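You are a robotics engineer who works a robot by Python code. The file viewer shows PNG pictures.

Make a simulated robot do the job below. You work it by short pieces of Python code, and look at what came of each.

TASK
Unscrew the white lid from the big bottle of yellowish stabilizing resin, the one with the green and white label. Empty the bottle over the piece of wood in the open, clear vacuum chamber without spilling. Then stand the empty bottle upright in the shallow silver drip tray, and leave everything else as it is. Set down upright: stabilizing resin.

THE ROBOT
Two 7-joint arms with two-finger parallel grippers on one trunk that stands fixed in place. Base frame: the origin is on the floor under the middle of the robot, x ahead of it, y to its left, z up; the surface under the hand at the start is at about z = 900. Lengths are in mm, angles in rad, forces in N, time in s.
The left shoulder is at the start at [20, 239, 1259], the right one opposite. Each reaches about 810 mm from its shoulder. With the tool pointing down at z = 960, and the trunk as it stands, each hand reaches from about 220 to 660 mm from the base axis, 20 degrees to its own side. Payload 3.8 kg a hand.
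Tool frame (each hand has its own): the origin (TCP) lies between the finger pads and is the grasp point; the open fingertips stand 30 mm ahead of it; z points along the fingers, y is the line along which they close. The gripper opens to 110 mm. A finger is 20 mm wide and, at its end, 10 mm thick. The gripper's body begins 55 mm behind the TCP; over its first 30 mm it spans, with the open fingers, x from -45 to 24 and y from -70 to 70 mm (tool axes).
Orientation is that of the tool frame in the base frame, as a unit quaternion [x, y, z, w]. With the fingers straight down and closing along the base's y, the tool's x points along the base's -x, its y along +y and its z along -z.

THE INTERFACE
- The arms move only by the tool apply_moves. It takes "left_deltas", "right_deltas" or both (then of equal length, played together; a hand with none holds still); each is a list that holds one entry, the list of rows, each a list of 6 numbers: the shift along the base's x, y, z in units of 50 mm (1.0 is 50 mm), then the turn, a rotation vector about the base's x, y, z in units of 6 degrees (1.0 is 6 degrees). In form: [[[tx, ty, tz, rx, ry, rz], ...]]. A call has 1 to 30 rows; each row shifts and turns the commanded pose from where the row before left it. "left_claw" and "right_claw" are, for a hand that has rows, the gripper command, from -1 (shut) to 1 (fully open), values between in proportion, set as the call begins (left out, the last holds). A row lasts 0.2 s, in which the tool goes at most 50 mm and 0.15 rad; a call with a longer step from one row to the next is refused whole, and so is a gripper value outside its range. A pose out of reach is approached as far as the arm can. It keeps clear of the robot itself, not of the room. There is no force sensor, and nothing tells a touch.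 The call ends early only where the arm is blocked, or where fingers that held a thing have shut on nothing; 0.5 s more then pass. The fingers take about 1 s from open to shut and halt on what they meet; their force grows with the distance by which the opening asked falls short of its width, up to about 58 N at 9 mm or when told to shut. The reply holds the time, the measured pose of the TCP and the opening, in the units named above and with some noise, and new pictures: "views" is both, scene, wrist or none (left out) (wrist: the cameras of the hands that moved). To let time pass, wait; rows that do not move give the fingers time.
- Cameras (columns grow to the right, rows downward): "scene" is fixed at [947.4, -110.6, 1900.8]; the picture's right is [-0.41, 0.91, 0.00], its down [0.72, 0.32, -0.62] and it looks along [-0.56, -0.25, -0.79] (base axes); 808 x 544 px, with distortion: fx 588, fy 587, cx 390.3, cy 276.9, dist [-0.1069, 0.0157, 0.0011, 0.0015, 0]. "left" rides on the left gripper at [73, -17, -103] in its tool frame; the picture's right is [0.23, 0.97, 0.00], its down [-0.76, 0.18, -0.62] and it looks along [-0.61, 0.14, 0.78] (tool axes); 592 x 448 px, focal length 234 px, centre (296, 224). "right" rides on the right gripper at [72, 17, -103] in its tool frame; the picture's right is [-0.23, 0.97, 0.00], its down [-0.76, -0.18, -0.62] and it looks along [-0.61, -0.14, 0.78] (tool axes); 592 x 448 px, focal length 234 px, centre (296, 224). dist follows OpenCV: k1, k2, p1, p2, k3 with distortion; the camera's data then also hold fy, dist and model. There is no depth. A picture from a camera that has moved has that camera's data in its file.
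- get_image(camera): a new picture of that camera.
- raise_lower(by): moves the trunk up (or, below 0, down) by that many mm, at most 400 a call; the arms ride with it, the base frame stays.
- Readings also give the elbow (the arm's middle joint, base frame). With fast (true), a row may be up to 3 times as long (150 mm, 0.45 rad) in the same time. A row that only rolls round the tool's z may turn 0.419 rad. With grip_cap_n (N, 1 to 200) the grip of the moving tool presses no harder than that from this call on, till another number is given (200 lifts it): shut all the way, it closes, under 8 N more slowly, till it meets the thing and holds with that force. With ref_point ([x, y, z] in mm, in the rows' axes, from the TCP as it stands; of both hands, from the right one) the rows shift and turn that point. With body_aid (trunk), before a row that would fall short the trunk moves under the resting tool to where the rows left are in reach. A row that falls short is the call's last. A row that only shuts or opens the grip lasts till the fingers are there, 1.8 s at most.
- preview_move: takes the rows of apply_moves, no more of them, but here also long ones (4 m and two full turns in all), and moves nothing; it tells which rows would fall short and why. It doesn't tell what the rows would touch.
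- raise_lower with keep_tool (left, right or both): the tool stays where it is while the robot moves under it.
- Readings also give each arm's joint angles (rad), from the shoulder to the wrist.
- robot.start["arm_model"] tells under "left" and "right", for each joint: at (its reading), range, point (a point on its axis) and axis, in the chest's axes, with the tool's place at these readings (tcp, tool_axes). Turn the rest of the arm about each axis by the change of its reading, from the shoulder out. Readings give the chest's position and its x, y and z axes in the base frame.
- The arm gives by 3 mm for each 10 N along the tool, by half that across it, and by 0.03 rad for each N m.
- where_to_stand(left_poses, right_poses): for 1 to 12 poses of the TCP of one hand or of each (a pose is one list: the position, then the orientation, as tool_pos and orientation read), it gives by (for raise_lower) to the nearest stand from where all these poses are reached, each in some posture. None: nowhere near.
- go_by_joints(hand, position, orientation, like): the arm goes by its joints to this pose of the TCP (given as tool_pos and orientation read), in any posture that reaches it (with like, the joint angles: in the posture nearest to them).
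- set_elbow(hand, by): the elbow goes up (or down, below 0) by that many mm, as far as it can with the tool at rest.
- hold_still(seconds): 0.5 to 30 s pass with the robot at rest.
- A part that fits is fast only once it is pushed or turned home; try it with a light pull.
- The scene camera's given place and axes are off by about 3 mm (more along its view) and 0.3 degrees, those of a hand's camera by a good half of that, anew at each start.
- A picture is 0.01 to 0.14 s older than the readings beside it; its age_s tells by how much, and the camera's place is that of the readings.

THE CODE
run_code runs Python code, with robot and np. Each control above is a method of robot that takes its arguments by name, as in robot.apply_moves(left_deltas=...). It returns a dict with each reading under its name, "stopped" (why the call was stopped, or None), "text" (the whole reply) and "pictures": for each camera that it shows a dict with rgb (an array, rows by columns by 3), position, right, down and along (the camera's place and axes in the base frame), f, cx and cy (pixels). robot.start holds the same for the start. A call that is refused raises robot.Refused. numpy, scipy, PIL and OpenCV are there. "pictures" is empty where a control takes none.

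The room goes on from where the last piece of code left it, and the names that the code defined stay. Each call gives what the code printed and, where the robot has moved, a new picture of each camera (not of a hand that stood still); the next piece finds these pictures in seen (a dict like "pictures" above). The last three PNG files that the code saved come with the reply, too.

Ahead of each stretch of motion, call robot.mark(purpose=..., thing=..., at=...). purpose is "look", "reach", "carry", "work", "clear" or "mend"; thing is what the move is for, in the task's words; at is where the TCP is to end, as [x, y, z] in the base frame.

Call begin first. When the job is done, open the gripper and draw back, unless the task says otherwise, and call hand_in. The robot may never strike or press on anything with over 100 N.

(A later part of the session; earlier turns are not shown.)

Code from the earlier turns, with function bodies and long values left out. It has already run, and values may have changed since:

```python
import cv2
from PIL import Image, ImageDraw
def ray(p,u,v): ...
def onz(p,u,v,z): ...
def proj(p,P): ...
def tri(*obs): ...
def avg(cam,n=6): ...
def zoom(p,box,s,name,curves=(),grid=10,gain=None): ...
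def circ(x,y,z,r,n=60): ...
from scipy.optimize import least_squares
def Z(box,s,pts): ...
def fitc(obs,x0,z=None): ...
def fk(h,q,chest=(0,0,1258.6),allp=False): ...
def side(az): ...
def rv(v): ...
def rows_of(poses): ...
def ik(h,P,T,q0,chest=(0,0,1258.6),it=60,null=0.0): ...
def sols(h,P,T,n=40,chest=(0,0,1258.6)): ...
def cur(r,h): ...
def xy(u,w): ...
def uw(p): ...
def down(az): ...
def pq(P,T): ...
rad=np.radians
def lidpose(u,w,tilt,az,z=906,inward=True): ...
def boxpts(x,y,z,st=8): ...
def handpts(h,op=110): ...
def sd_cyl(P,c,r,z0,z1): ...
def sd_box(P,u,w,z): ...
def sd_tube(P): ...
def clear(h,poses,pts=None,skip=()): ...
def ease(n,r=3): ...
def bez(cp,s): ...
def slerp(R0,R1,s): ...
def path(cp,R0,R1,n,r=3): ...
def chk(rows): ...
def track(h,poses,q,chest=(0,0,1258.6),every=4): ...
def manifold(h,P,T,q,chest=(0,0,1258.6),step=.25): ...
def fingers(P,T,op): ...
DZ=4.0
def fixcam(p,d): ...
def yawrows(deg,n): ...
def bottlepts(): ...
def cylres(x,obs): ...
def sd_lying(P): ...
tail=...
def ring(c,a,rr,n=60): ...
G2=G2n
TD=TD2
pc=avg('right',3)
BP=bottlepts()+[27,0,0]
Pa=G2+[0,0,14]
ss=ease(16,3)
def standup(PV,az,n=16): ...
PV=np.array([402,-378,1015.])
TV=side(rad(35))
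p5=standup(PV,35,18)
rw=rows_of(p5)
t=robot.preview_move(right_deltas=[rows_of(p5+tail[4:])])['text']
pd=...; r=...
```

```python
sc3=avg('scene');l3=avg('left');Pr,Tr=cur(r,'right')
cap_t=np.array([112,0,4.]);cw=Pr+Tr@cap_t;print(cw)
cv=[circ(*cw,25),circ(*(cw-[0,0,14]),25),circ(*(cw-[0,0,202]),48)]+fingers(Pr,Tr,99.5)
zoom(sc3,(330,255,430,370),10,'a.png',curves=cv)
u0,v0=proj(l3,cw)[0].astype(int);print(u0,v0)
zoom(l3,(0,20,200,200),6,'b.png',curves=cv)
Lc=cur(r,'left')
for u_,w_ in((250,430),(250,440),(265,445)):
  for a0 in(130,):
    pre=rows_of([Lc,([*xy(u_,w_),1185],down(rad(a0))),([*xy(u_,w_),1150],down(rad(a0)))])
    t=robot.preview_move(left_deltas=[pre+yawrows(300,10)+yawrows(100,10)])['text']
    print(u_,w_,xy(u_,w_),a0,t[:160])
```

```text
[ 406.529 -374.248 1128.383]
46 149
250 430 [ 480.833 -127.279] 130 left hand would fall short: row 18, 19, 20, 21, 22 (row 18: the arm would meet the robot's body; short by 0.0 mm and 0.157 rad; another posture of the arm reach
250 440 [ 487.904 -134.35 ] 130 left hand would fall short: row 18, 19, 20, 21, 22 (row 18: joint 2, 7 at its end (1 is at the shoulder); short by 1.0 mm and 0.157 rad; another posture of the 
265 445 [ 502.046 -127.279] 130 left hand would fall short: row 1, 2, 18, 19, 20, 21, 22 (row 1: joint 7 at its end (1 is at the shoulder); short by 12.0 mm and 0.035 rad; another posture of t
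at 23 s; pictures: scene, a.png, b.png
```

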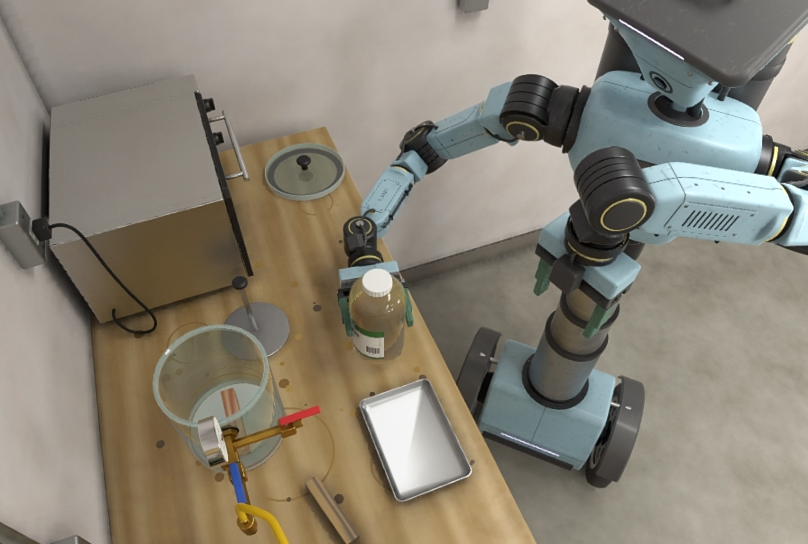

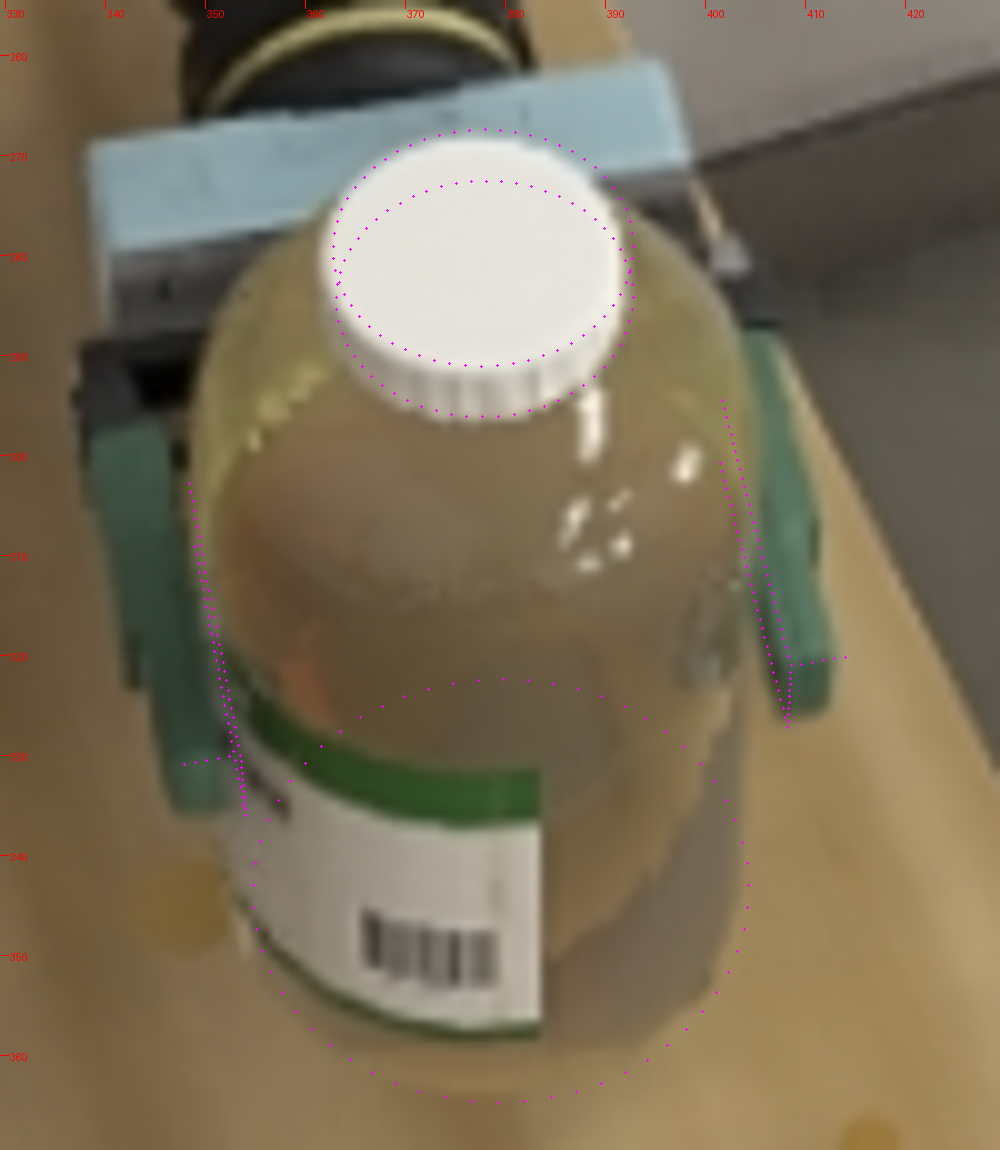

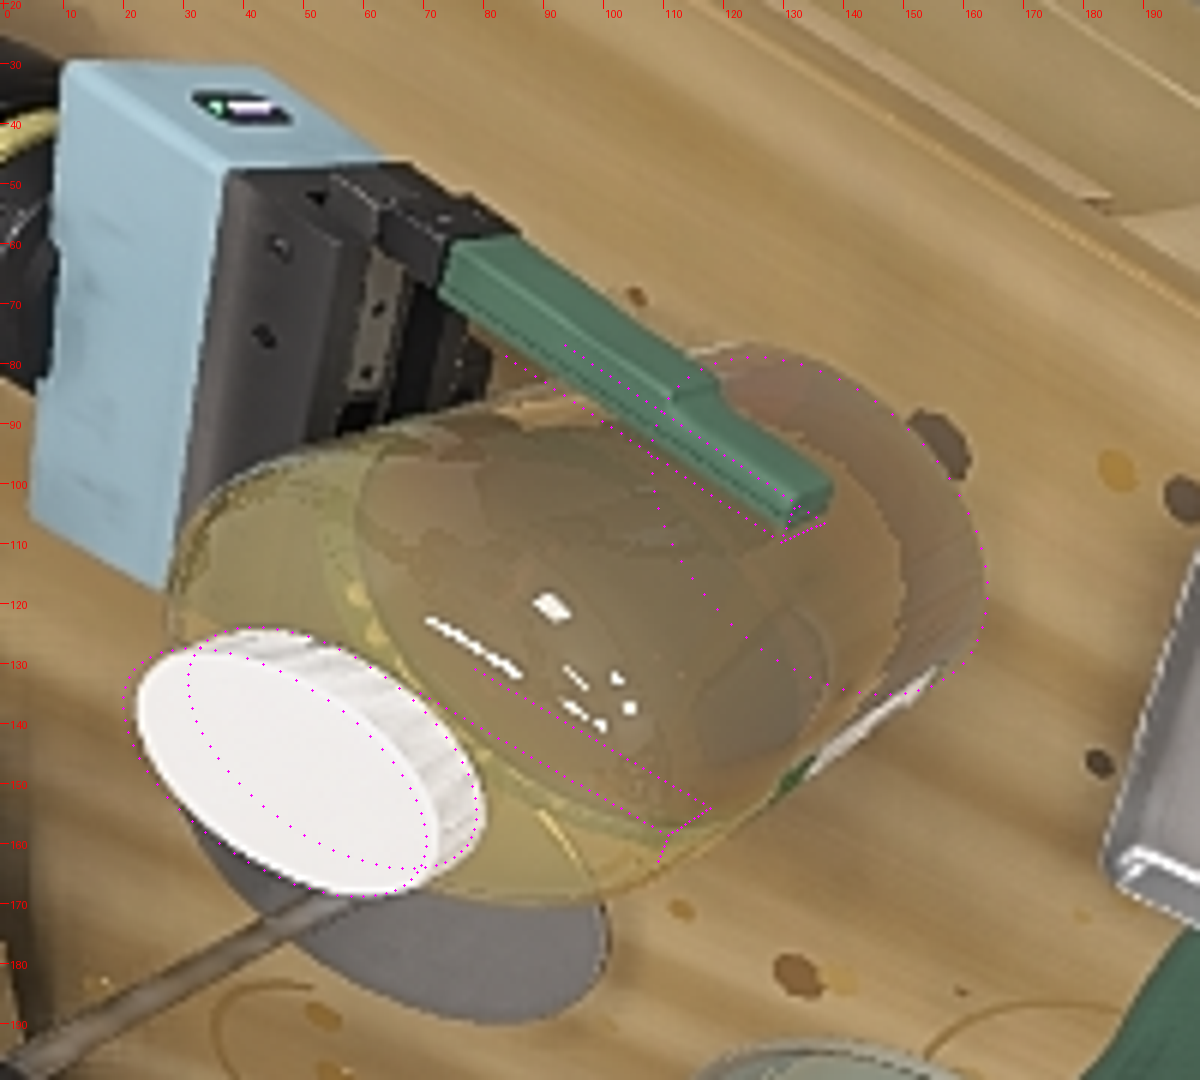

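```python
def labelshift(p,ref=pd):
    def m(im):
        a=im[150:275,180:400].astype(float);g=(a[...,1]-a[...,0])/(a[...,1]+a[...,0]+1)
        return np.array([np.argmax(g[30:,c]>.12) for c in(40,60,80,100,120)])
    return m(p['rgb'])-m(ref['rgb'])
U=xy(250,433);TL=down(rad(133));PLh=np.r_[U,1186]
Lc=cur(r,'left')
pL=path([Lc[0],PLh],Lc[1],TL,7,2)
robot.mark(purpose='reach',thing='white lid',at=[float(U[0]),float(U[1]),1152.])
r=robot.apply_moves(left_deltas=[rows_of(pL)],left_claw=76/55-1);print(r['text'])
sh=labelshift(avg('right',2));print(sh)
TU=side(rad(55));PU=np.r_[U,1022]-DZ*TU[:,2]
pR=path([PV,(PV+PU)/2+[5,0,10],PU],TV,TU,14,4);rw=rows_of(pR)
print(chk(rw),clear('right',pR,BP,skip=('bottle',)),clear('right',pR,skip=('bottle',)))
t=robot.preview_move(right_deltas=[rw])['text'];print(t)
if np.abs(sh).max()<=1 and 'every' in t and not r['stopped']:
    robot.mark(purpose='carry',thing='bottle of stabilizing resin',at=[float(v) for v in PU])
    r=robot.apply_moves(right_deltas=[rw],right_claw=-1);print(PU,PLh);print(r['text'])
    print(labelshift(avg('right',2)))
```

```text
t: 25.1
left_tool_pos: [482.6, -130.0, 1184.6]
left_orientation: [0.399, 0.917, 0.002, -0.002]
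left_opening: 76.0
left_joint angles: [1.874, -0.328, -1.707, 0.698, -1.211, 1.648, -2.943]
left_elbow: [302.9, 107.7, 1344.9]
right_tool_pos: [403.1, -376.8, 1016.2]
right_orientation: [0.676, 0.217, 0.672, -0.212]
right_opening: 99.5
right_joint angles: [-0.429, 0.738, 0.314, 1.885, -0.803, 0.625, -1.552]
right_elbow: [-51.0, -461.1, 1036.6]
left joints allow a turn about the tool's z of: [0.0, -5.236]
trunk travel left (down, up): [-356.0, 214.0]
chest position: [1.1, -0.1, 1258.8]
chest axes: [[1.0, 0.0, -0.0004], [0.0, 1.0, 0.0006], [0.0004, -0.0006, 1.0]]
[-1  0  0  0  0]
(14, np.float64(24.4460452076906), np.float64(0.03307062006353685)) {'table': (25, 0), 'oven': (269, 0), 'handle': (296, 0), 'plunger': (192, 0), 'chamber': (164, 0), 'valve': (155, 5), 'gauge': (287, 2), 'tray': (15, 4), 'chlid': (385, 0)} {'table': (47, 0), 'oven': (183, 0), 'handle': (184, 0), 'plunger': (153, 0), 'chamber': (140, 0), 'valve': (132, 5), 'gauge': (266, 3), 'tray': (41, 10), 'chlid': (203, 0)}
every row is in reach
[ 480.66  -132.677 1022.   ] [ 482.954 -129.401 1186.   ]
t: 28.3
left_tool_pos: [482.9, -127.9, 1184.7]
left_orientation: [0.398, 0.917, 0.002, -0.001]
left_opening: 76.0
left_joint angles: [1.874, -0.325, -1.707, 0.703, -1.211, 1.646, -2.939]
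left_elbow: [303.4, 107.3, 1342.9]
right_tool_pos: [480.1, -130.8, 1023.5]
right_orientation: [0.629, 0.327, 0.626, -0.326]
right_opening: 99.5
right_joint angles: [0.248, 0.682, -0.517, 1.838, -1.136, 0.407, -1.265]
right_elbow: [108.9, -430.0, 1011.0]
right joints allow a turn about the tool's z of: [6.109, -1.745]
trunk travel left (down, up): [-356.0, 214.0]
chest position: [0.3, 0.2, 1257.9]
chest axes: [[1.0, 0.0, -0.0005], [0.0, 1.0, 0.0001], [0.0005, -0.0001, 1.0]]
[-1  0  0  1  0]
at 28 s; pictures: scene, right, left
```

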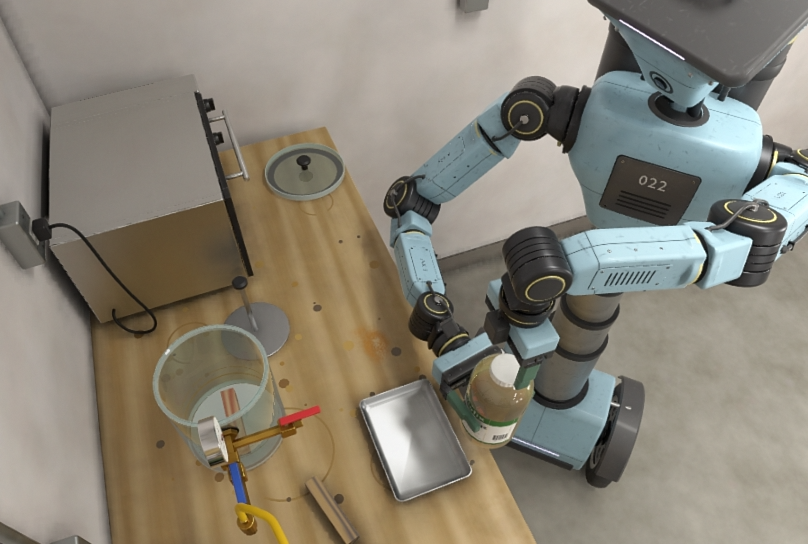

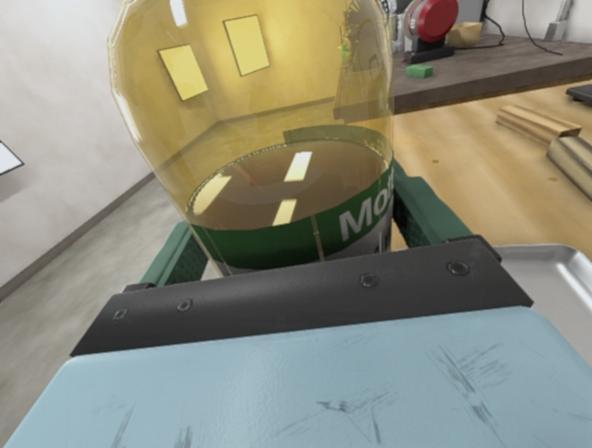

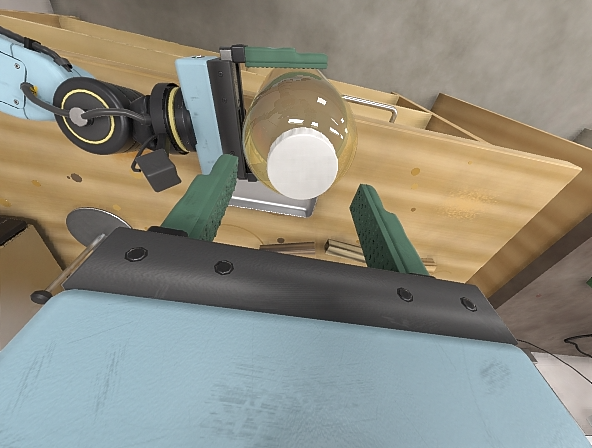

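```python
l4=avg('left');Pl,Tl=cur(r,'left');Pr,Tr=cur(r,'right')
def intool(p,P,T):
    q=dict(p);q['position']=(p['position']-P)@T
    for k in('right','down','along'):q[k]=p[k]@T
    return q
nl=intool(l4,Pl,Tl);print(nl['position'],nl['right'],nl['down'],nl['along'])
obsF=Z((140,130),4,[(391,112),(384,215),(883,217),(838,312)])
FP=np.array([[10,-38,30],[-10,-38,30],[10,38,30],[-10,38,30.]])
f=least_squares(lambda d:np.r_[(proj(fixcam(nl,d),FP)-obsF).ravel(),d/2],[0,0,0]);dL=f.x;print(dL,f.fun)
cw=Pr+Tr@np.array([110.5,0,4.]);print(cw)
cv=[circ(*cw,25),circ(*(cw-[0,0,14]),25)]+fingers(Pr,Tr,99.5)+fingers(Pl,Tl,76)
zoom(fixcam(l4,dL),(210,40,390,230),6,'a.png',curves=cv)
zoom(l4,(255,115,350,210),11,'b.png')
sc4=avg('scene');zoom(sc4,(455,320,565,455),8,'c.png',curves=cv)
```

```text
[  71.131  -17.996 -104.509] [ 0.226  0.974 -0.   ] [-0.761  0.177 -0.624] [-0.608  0.141  0.781]
[ 0.476 -1.249  2.501] [ 0.964 -1.326  0.324  2.338 -0.563 -1.376 -0.781  0.318  0.238 -0.624  1.251]
[ 482.739 -127.169 1133.981]
at 28 s; pictures: a.png, b.png, c.png
```

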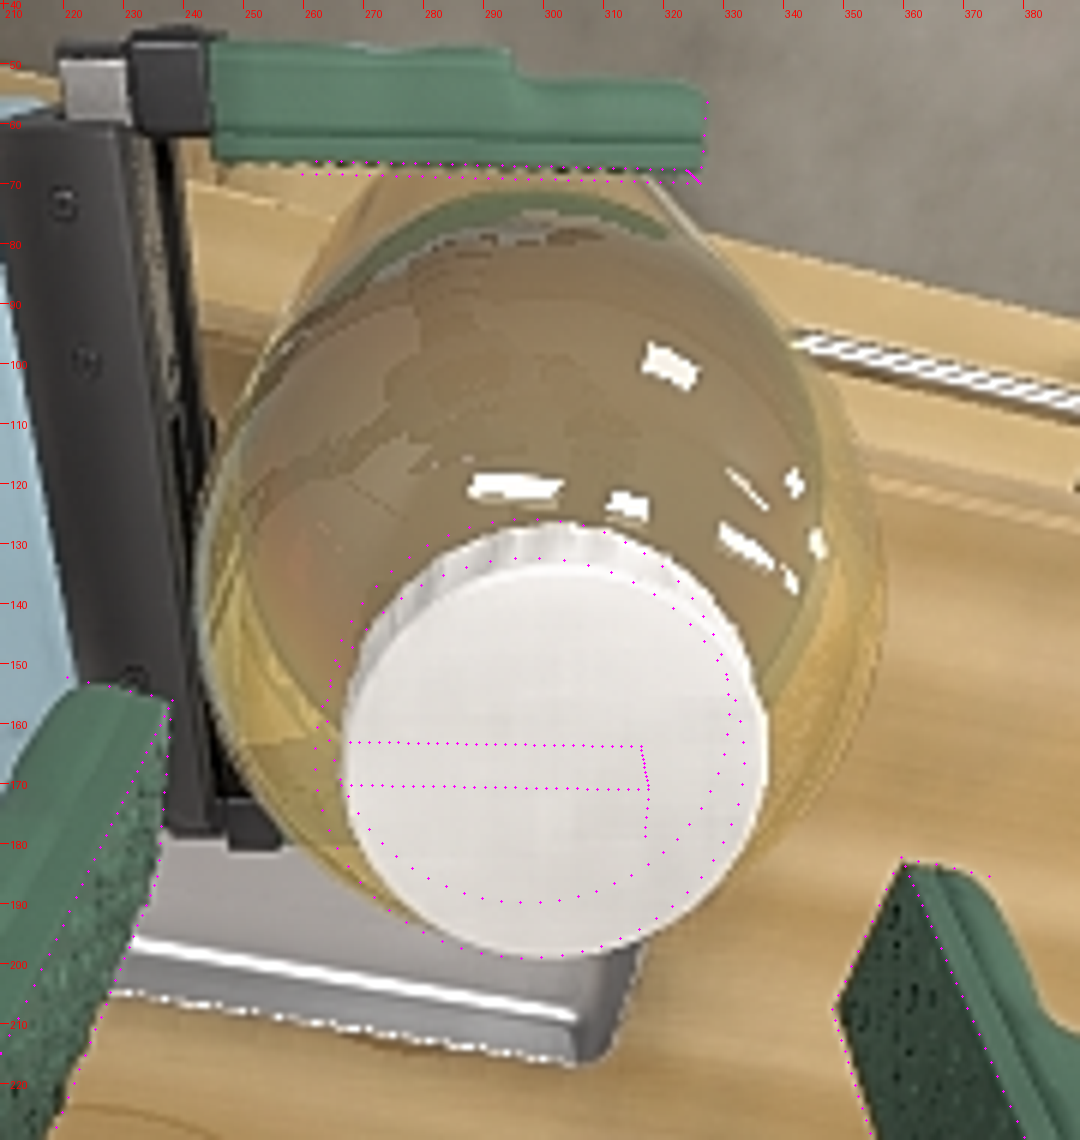

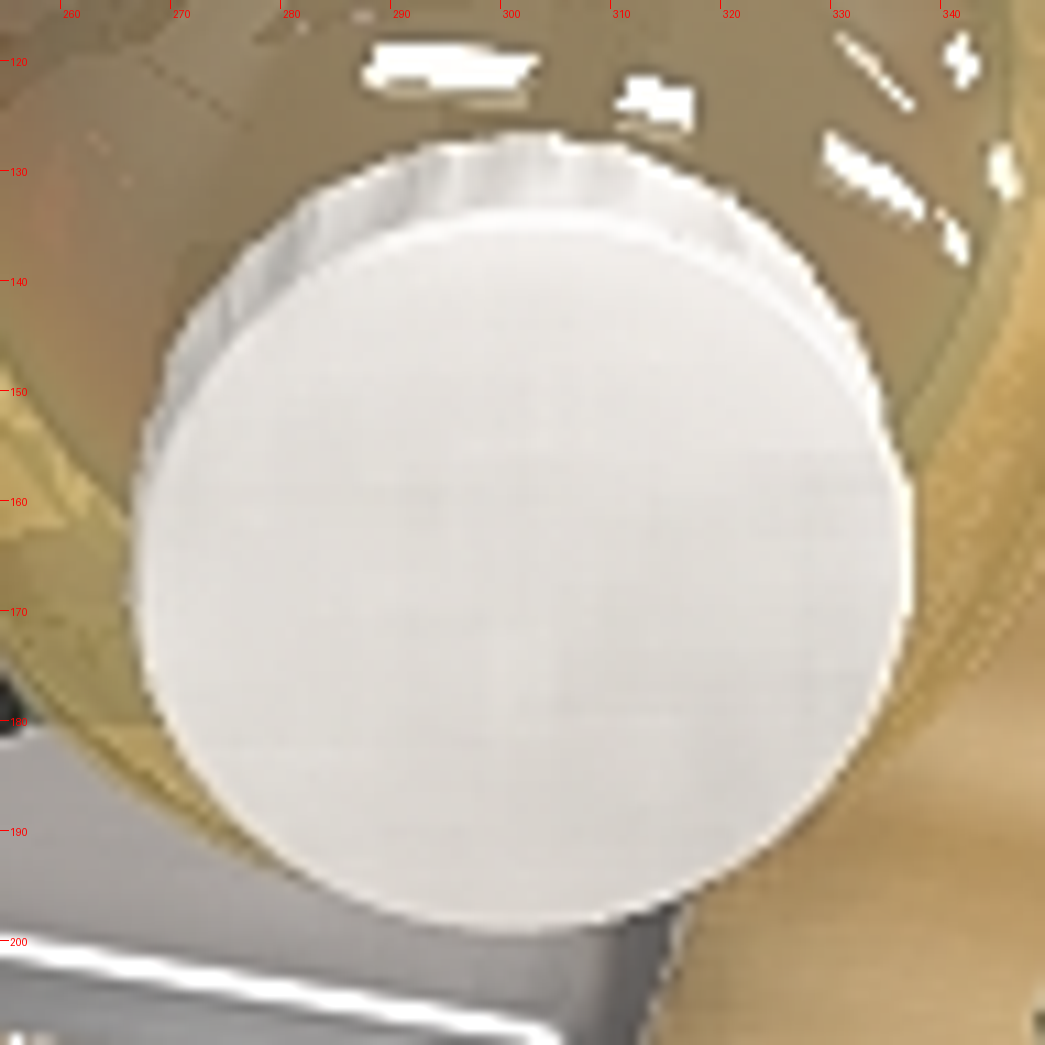

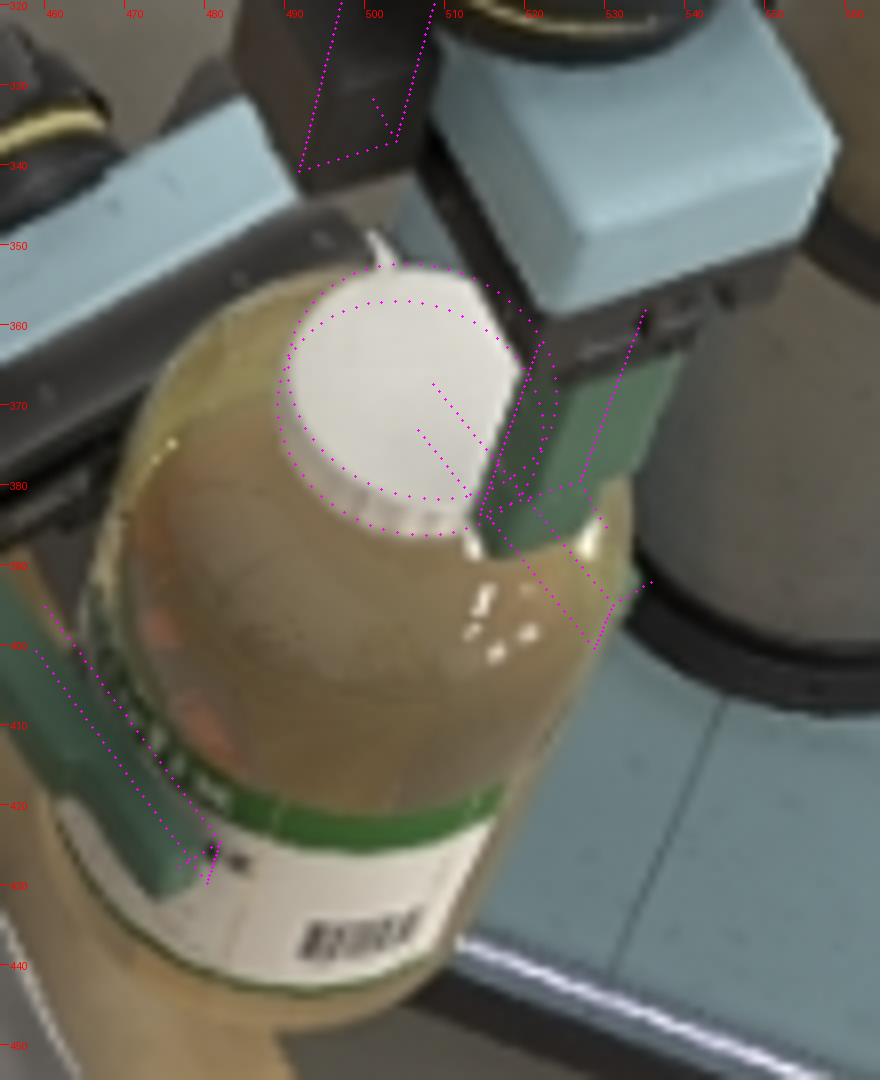

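```python
cp=Z((255,115),11,[(136,570),(165,450),(300,285),(430,220),(540,208),(700,255),(830,360),(913,550),(860,730),(700,885),(510,934),(300,870),(170,730)])
x,e=fitc([(fixcam(l4,dL),cp)],[483,-127,1134,25],z=1134);print(x,e)
d=np.r_[x[:2]-(Pl+Tl[:,2]*24)[:2],1152.5-Pl[2]];print(d)
assert np.linalg.norm(d[:2])<6
PLg=PLh+d
pL=path([PLh,PLh+d*[1,1,.4],PLg],TL,TL,5,2)
print(robot.preview_move(left_deltas=[rows_of(pL)+yawrows(300,10)+yawrows(60,6)])['text'])
robot.mark(purpose='reach',thing='white lid',at=[float(v) for v in PLg])
r=robot.apply_moves(left_deltas=[rows_of(pL)],views='wrist');print(r['text']);pa=r['pictures']['left']
if not r['stopped']:
    r=robot.apply_moves(left_deltas=[[[0]*6]*2],left_claw=-1,views='wrist');print(r['text']);pb=r['pictures']['left']
    Image.fromarray(np.hstack([pa['rgb'][40:270,170:420],pb['rgb'][40:270,170:420]])).resize((1500,690),Image.BICUBIC).save('a.png')
print(labelshift(avg('right',2)))
```

```text
[ 484.645 -125.025 1133.702   24.548] 0.43737635716601986
[  1.751   2.768 -32.2  ]
left hand would fall short: row 21 (row 21: joint 2, 7 at its end (1 is at the shoulder); short by 1.0 mm and 0.192 rad; another posture of the arm reaches the last pose; with body_aid the robot looks for a place from which the rows are in reach)
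t: 29.8
left_tool_pos: [484.5, -126.0, 1152.0]
left_orientation: [0.398, 0.917, 0.002, -0.001]
left_opening: 76.0
left_joint angles: [1.824, -0.297, -1.731, 0.77, -1.239, 1.588, -2.911]
left_elbow: [311.7, 119.7, 1327.6]
right_tool_pos: [480.3, -131.0, 1023.6]
right_orientation: [0.63, 0.327, 0.625, -0.326]
right_opening: 99.5
right_joint angles: [0.25, 0.684, -0.517, 1.838, -1.134, 0.407, -1.265]
right_elbow: [108.9, -430.0, 1011.0]
left joints allow a turn about the tool's z of: [0.0, -5.585]
trunk travel left (down, up): [-356.0, 214.0]
chest position: [0.3, 0.2, 1257.9]
chest axes: [[1.0, 0.0, -0.0006], [0.0, 1.0, 0.0001], [0.0006, -0.0001, 1.0]]
t: 31.2
left_tool_pos: [484.3, -125.8, 1151.9]
left_orientation: [0.397, 0.918, -0.001, 0.002]
left_opening: 48.0
left_joint angles: [1.824, -0.286, -1.728, 0.785, -1.239, 1.58, -2.904]
left_elbow: [312.1, 120.5, 1328.9]
right_tool_pos: [480.4, -131.1, 1023.9]
right_orientation: [0.629, 0.325, 0.626, -0.326]
right_opening: 99.5
right_joint angles: [0.248, 0.682, -0.515, 1.838, -1.134, 0.407, -1.265]
right_elbow: [108.9, -430.0, 1011.0]
left joints allow a turn about the tool's z of: [0.0, -5.585]
trunk travel left (down, up): [-356.0, 214.0]
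chest position: [0.3, 0.1, 1257.9]
chest axes: [[1.0, 0.0, -0.0006], [0.0, 1.0, 0.0002], [0.0006, -0.0002, 1.0]]
[-2 -1  0  0 -1]
at 31 s; pictures: scene, right, left, a.png
```

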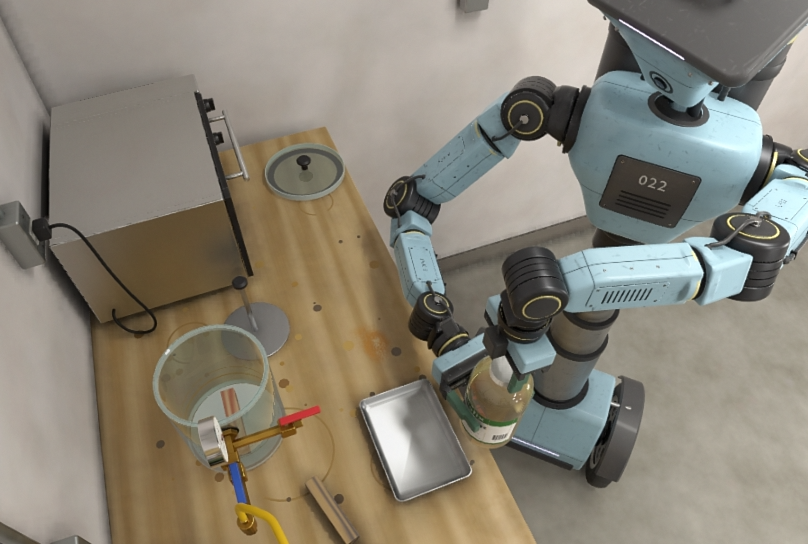

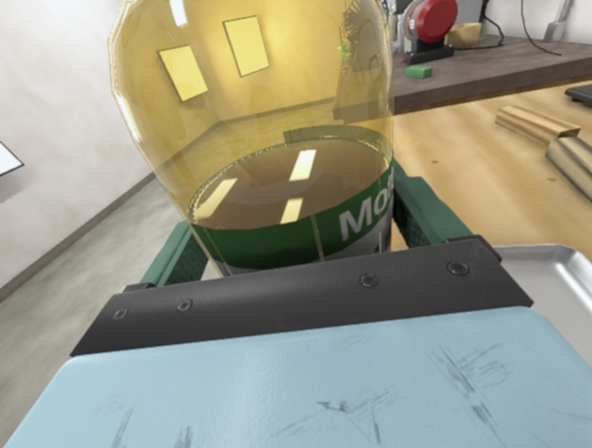

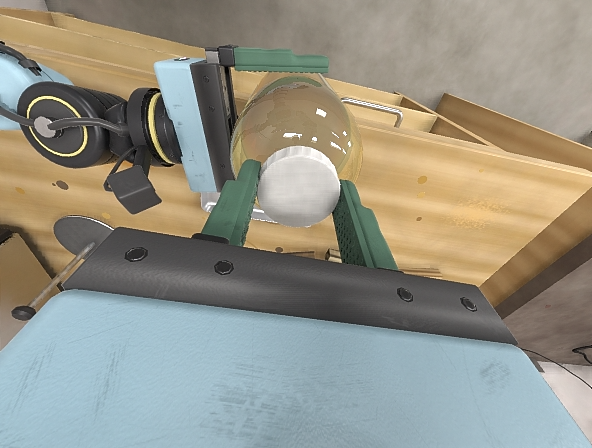

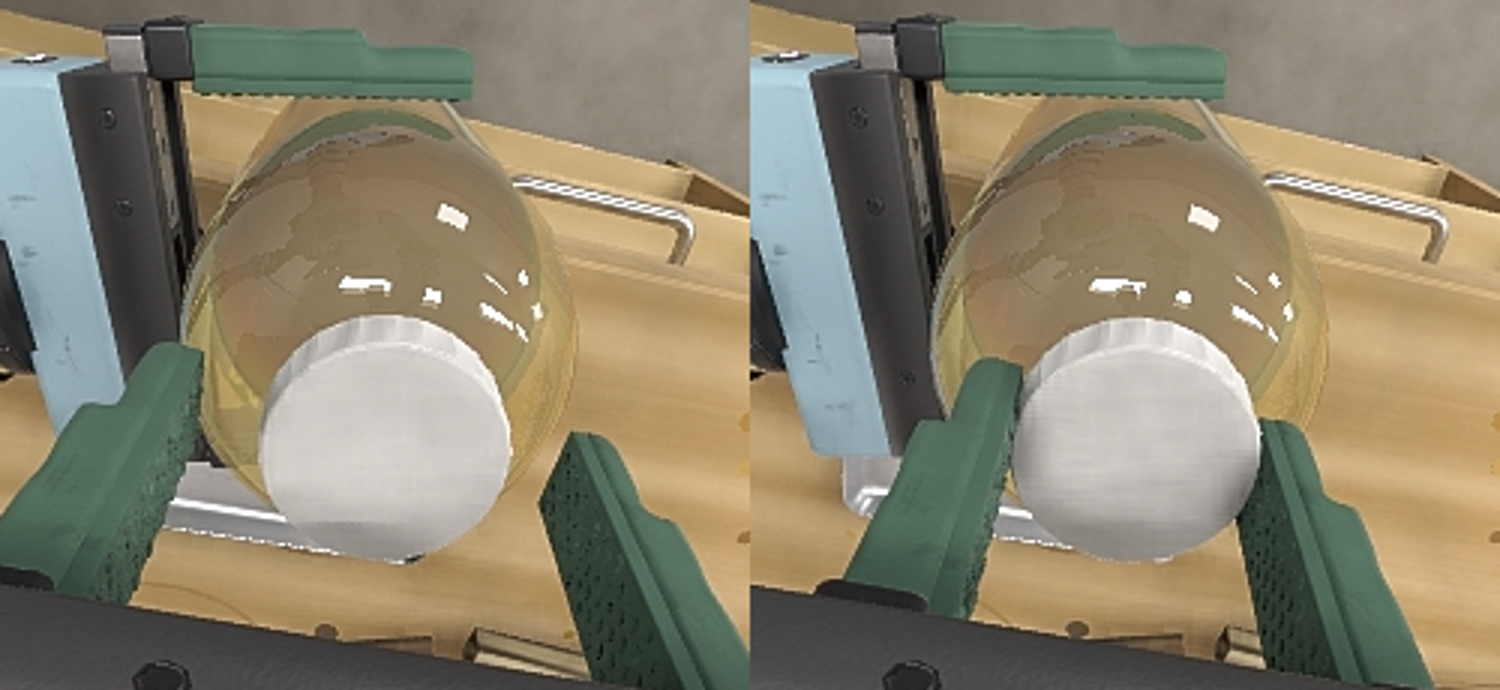

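```python
lg=avg('left',3);rg_=avg('right',3)
robot.mark(purpose='work',thing='white lid',at=[float(v) for v in PLg+[0,0,3]])
st=[3,5,7,8,8,8,8,8,8,8,8,7,4]
r=robot.apply_moves(left_deltas=[[[0,0,a/360*3/50,0,0,a/6] for a in st]],left_claw=-1);print(r['text'])
turned=sum(st);lift=turned/360*3
l5=avg('left',3);r5=avg('right',3);print(labelshift(r5))
Image.fromarray(np.hstack([lg['rgb'][110:260,220:390],l5['rgb'][110:260,220:390]])).resize((1360,600),Image.BICUBIC).save('a.png')
Image.fromarray(np.hstack([rg_['rgb'],r5['rgb']])).save('b.png')
```

```text
t: 34.1
left_tool_pos: [483.5, -125.4, 1153.0]
left_orientation: [-0.368, 0.93, 0.006, -0.006]
left_opening: 48.1
left_joint angles: [1.869, -0.309, -1.838, 0.757, -1.107, 1.555, -1.37]
left_elbow: [305.5, 115.3, 1338.9]
right_tool_pos: [480.5, -131.1, 1024.0]
right_orientation: [0.625, 0.329, 0.629, -0.324]
right_opening: 99.5
right_joint angles: [0.243, 0.674, -0.504, 1.834, -1.131, 0.417, -1.288]
right_elbow: [107.3, -429.0, 1013.3]
left joints allow a turn about the tool's z of: [1.571, -4.014]
trunk travel left (down, up): [-356.0, 214.0]
chest position: [0.3, 0.2, 1258.2]
chest axes: [[1.0, 0.0, -0.0006], [0.0, 1.0, 0.0001], [0.0006, -0.0001, 1.0]]
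[-2 -1  0  1 -1]
at 34 s; pictures: scene, right, left, a.png, b.png
```

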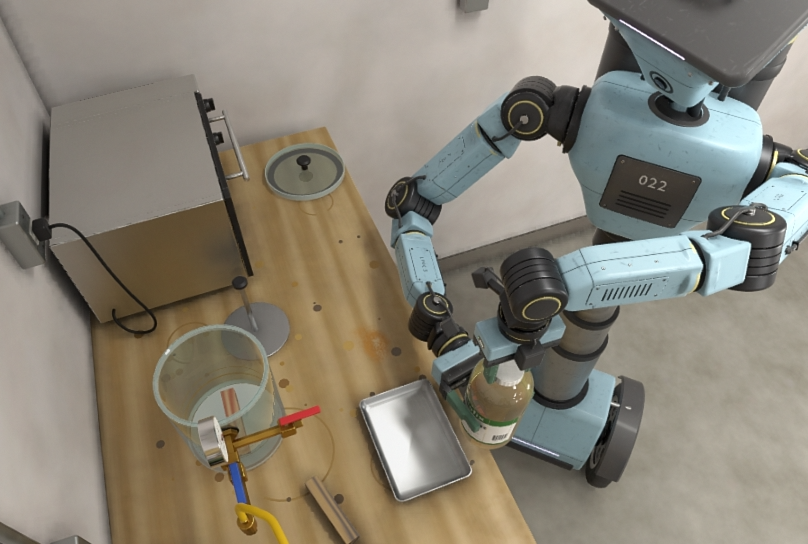

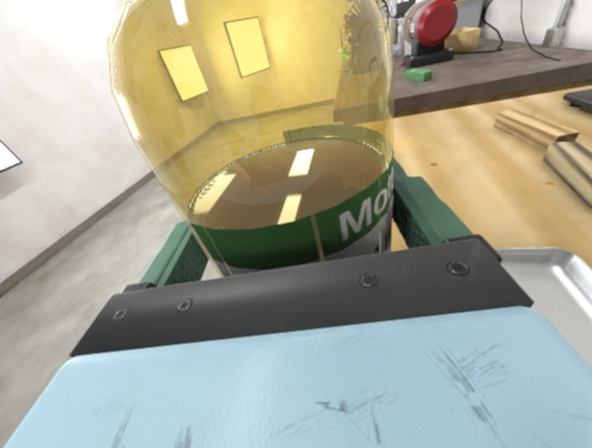

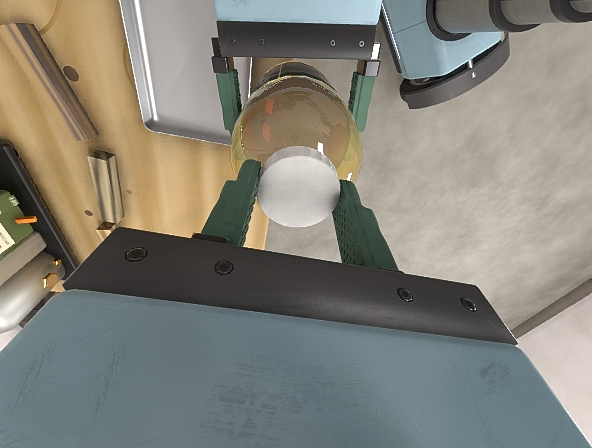

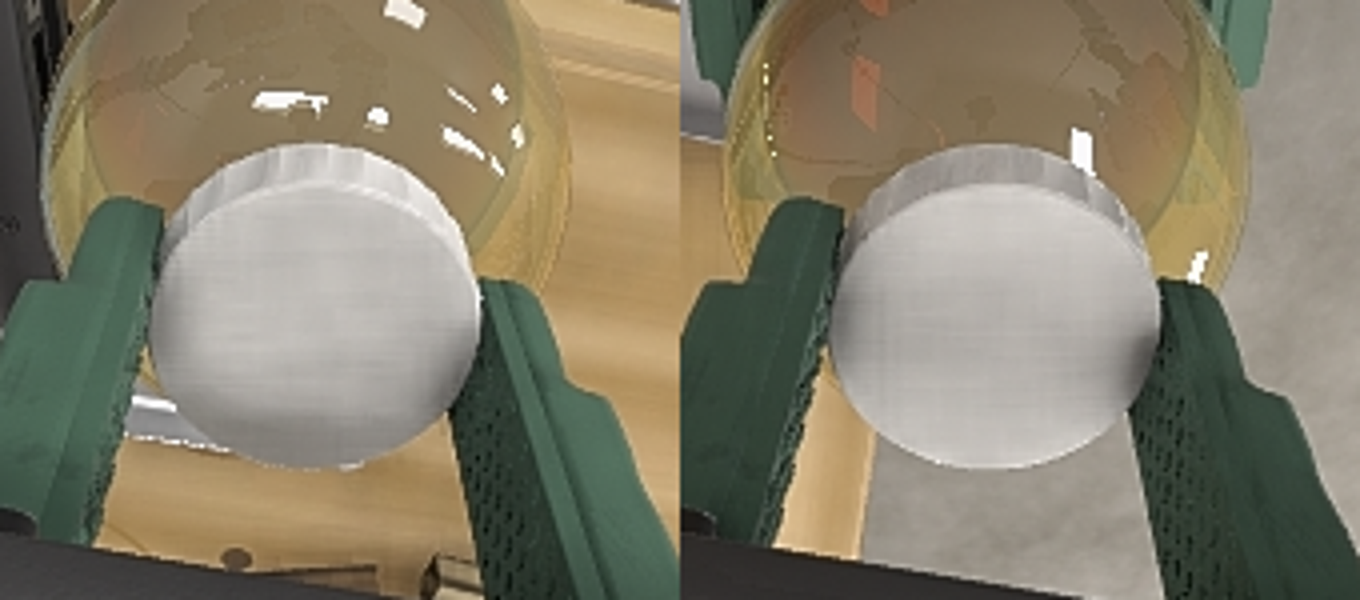

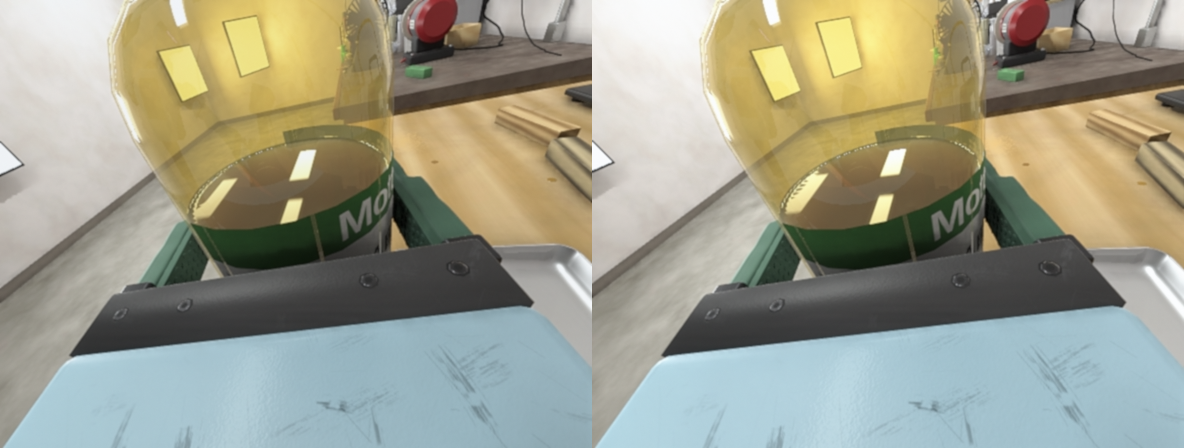

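```python
nomL={'position':np.array([72.6,-17,-103.3]),'right':np.array([0.229,0.9734,0]),'down':np.array([-0.7605,0.179,-0.624]),'along':np.array([-0.6075,0.143,0.7813]),'f':233.9,'cx':296,'cy':224}
f=least_squares(lambda d:np.r_[(proj(fixcam(nomL,d),FP)-obsF).ravel(),d/2],[0,0,0]);dL=f.x;print(dL)
cL=fixcam(nomL,dL)
cp=Z((220,110),4,[(151,320),(200,225),(320,183),(430,225),(481,325),(430,432),(315,468),(200,428)])
for z in(17,18,19,20): print(fitc([(cL,cp)],[0,0,z,24.5],z=z))
Pl,Tl=cur(r,'left');Pr,Tr=cur(r,'right');print(Tl[:,2],Tr[:,0],Pl-PLg,Pr-PU)
a=cv2.cvtColor(lg['rgb'],cv2.COLOR_RGB2GRAY).astype(float);b=cv2.cvtColor(l5['rgb'],cv2.COLOR_RGB2GRAY).astype(float)
def captex(p,ang):
    g=cv2.cvtColor(p['rgb'],cv2.COLOR_RGB2GRAY).astype(np.float32);g=cv2.GaussianBlur(g,(0,0),.7)-cv2.GaussianBlur(g,(0,0),2.5)
    X,Y=np.meshgrid(np.arange(-16,16,.5),np.arange(-16,16,.5));m=X**2+Y**2<256
    P=np.c_[X[m],Y[m],0*X[m]]@rv([0,0,rad(ang)]).T+[-1,0,19];q=proj(cL,P).astype(np.float32)
    return cv2.remap(g,q[:,:1],q[:,1:],cv2.INTER_LINEAR).ravel()
print([(k,round(np.corrcoef(captex(lg,0),captex(l5,k))[0,1],2)) for k in(-90,-45,-20,-10,-5,-2,0,2,5,10,20,45,90)])
```

```text
[-0.982  0.38   2.454]
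(array([ 0.021,  0.616, 17.   , 24.24 ]), np.float64(0.39517195015356066))
(array([-0.574,  0.769, 48.431, 24.444]), np.float64(0.39850579552570053))
(array([-1.169,  0.922, 19.   , 24.648]), np.float64(0.40184642602643095))
(array([-1.764,  1.075, 20.   , 24.853]), np.float64(0.40515305857329054))
[-0.016  0.007 -1.   ] [-0.008  0.004  1.   ] [-1.205  1.233 -0.8  ] [-0.16   1.577  2.   ]
[(-90, np.float64(-0.07)), (-45, np.float64(-0.05)), (-20, np.float64(-0.06)), (-10, np.float64(-0.11)), (-5, np.float64(-0.06)), (-2, np.float64(-0.01)), (0, np.float64(-0.01)), (2, np.float64(-0.04)), (5, np.float64(-0.08)), (10, np.float64(-0.05)), (20, np.float64(0.09)), (45, np.float64(0.08)), (90, np.float64(0.0))]
at 34 s; pictures: none, as the robot has not moved
```

```python
st=[6,11]+[15]*14+[9,4];print(sum(st))
try:
    r=robot.apply_moves(left_deltas=[[[0,0,a/360*3/50,0,0,a/6] for a in st]],left_claw=-1);lift+=sum(st)/360*3
except robot.Refused as e:
    print('refused',e)
    st=[4,7]+[8.5]*26+[5,3]
    r=robot.apply_moves(left_deltas=[[[0,0,a/360*3/50,0,0,a/6] for a in st]],left_claw=-1);lift+=sum(st)/360*3
turned+=sum(st);print(turned,lift);print(r['text'])
l6=avg('left',3);r6=avg('right',3);print(labelshift(r6));rPre=r
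Image.fromarray(np.hstack([lg['rgb'][60:260,220:390],l6['rgb'][60:260,220:390]])).resize((1360,800),Image.BICUBIC).save('a.png')
```

```text
240
330 2.75
t: 38.1
left_tool_pos: [484.7, -125.8, 1155.9]
left_orientation: [0.621, 0.784, -0.001, -0.001]
left_opening: 48.1
left_joint angles: [1.991, -0.351, -2.112, 0.77, -0.796, 1.436, 2.752]
left_elbow: [296.1, 103.5, 1366.2]
right_tool_pos: [480.4, -129.0, 1024.1]
right_orientation: [0.629, 0.326, 0.626, -0.326]
right_opening: 99.5
right_joint angles: [0.25, 0.679, -0.515, 1.834, -1.134, 0.41, -1.271]
right_elbow: [109.6, -428.5, 1011.6]
left joints allow a turn about the tool's z of: [5.76, -0.175]
trunk travel left (down, up): [-356.0, 214.0]
chest position: [0.5, 0.1, 1258.2]
chest axes: [[1.0, 0.0, -0.0007], [0.0, 1.0, 0.0002], [0.0007, -0.0002, 1.0]]
[0 1 1 1 1]
at 38 s; pictures: scene, right, left, a.png
```

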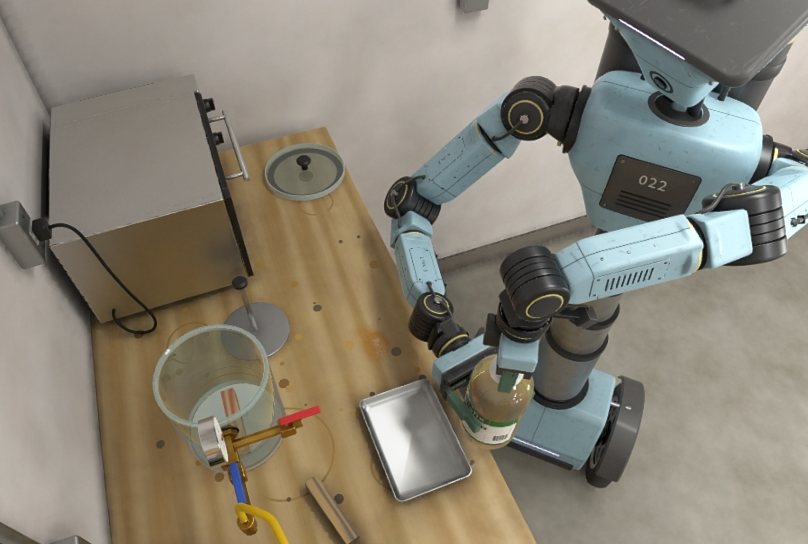

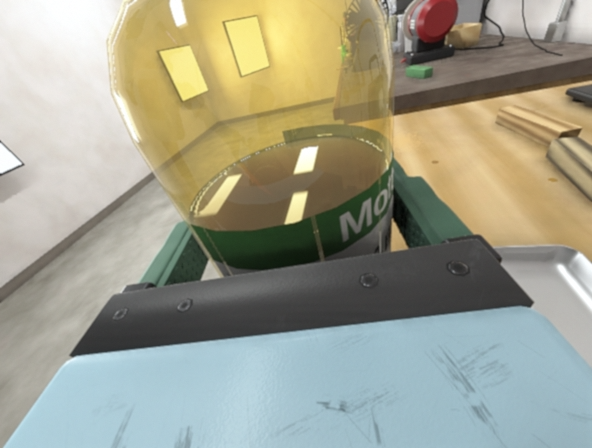

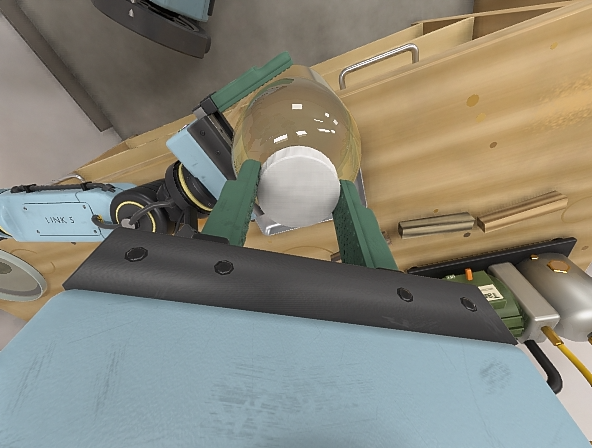

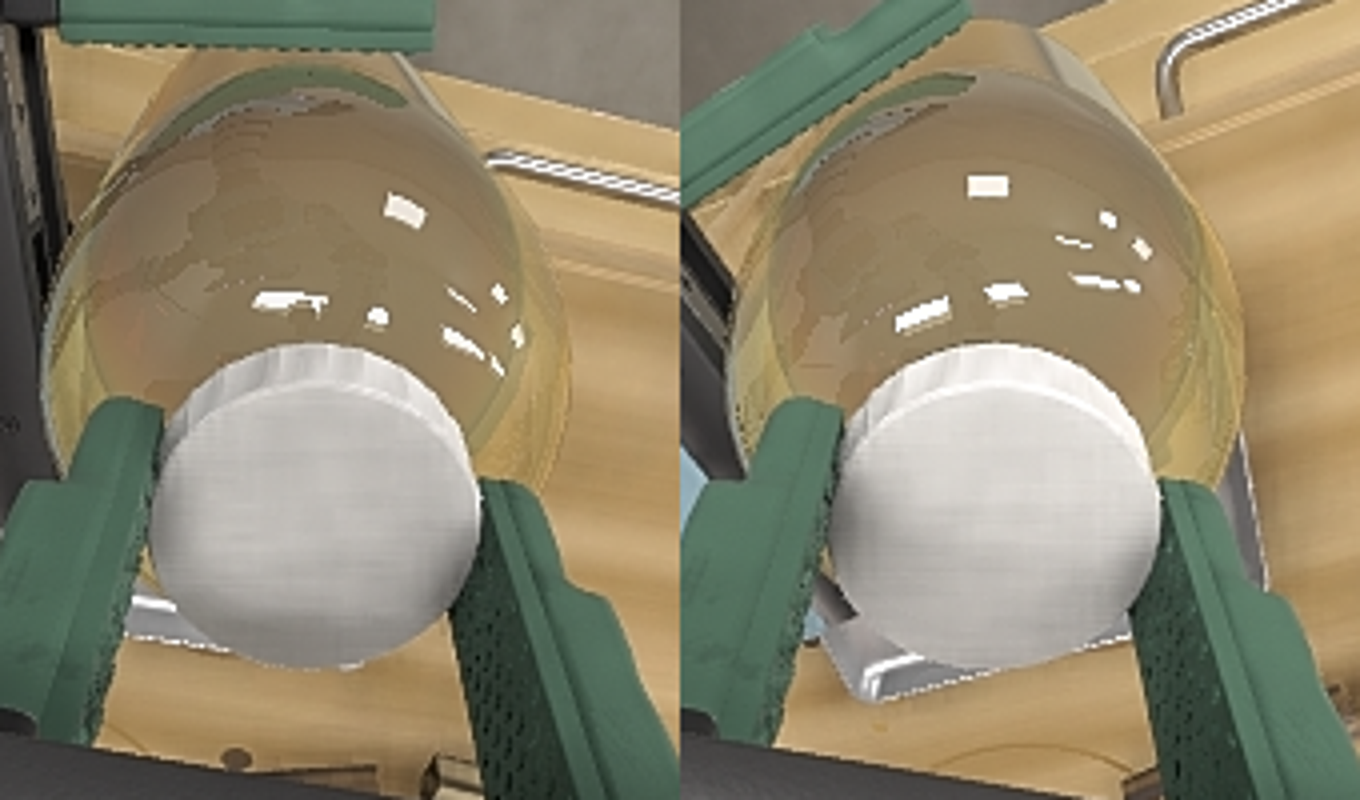

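```python
s6=avg('scene',4)
r=robot.apply_moves(left_deltas=[[[0,0,d/50,0,0,0] for d in(2,3,2)]],left_claw=-1);lift+=7;print(r['text'])
l7=avg('left',3);r7=avg('right',3);s7=avg('scene',4);print(labelshift(r7))
Image.fromarray(np.hstack([l6['rgb'][40:260,200:390],l7['rgb'][40:260,200:390]])).resize((1520,880),Image.BICUBIC).save('a.png')
Image.fromarray(np.hstack([s6['rgb'][330:455,450:550],s7['rgb'][330:455,450:550]])).resize((1400,875),Image.BICUBIC).save('b.png')
```

```text
t: 39.0
left_tool_pos: [484.5, -126.5, 1162.3]
left_orientation: [0.622, 0.783, -0.001, -0.001]
left_opening: 48.1
left_joint angles: [2.002, -0.353, -2.105, 0.759, -0.794, 1.45, 2.747]
left_elbow: [293.3, 101.0, 1367.0]
right_tool_pos: [479.7, -131.7, 1024.6]
right_orientation: [0.627, 0.327, 0.627, -0.327]
right_opening: 99.5
right_joint angles: [0.244, 0.677, -0.51, 1.834, -1.131, 0.414, -1.278]
right_elbow: [109.3, -429.7, 1014.2]
left joints allow a turn about the tool's z of: [5.76, -0.175]
trunk travel left (down, up): [-356.0, 214.0]
chest position: [0.4, 0.1, 1258.2]
chest axes: [[1.0, 0.0, -0.0006], [0.0, 1.0, 0.0002], [0.0006, -0.0002, 1.0]]
[0 1 1 2 1]
at 39 s; pictures: scene, right, left, a.png, b.png
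```

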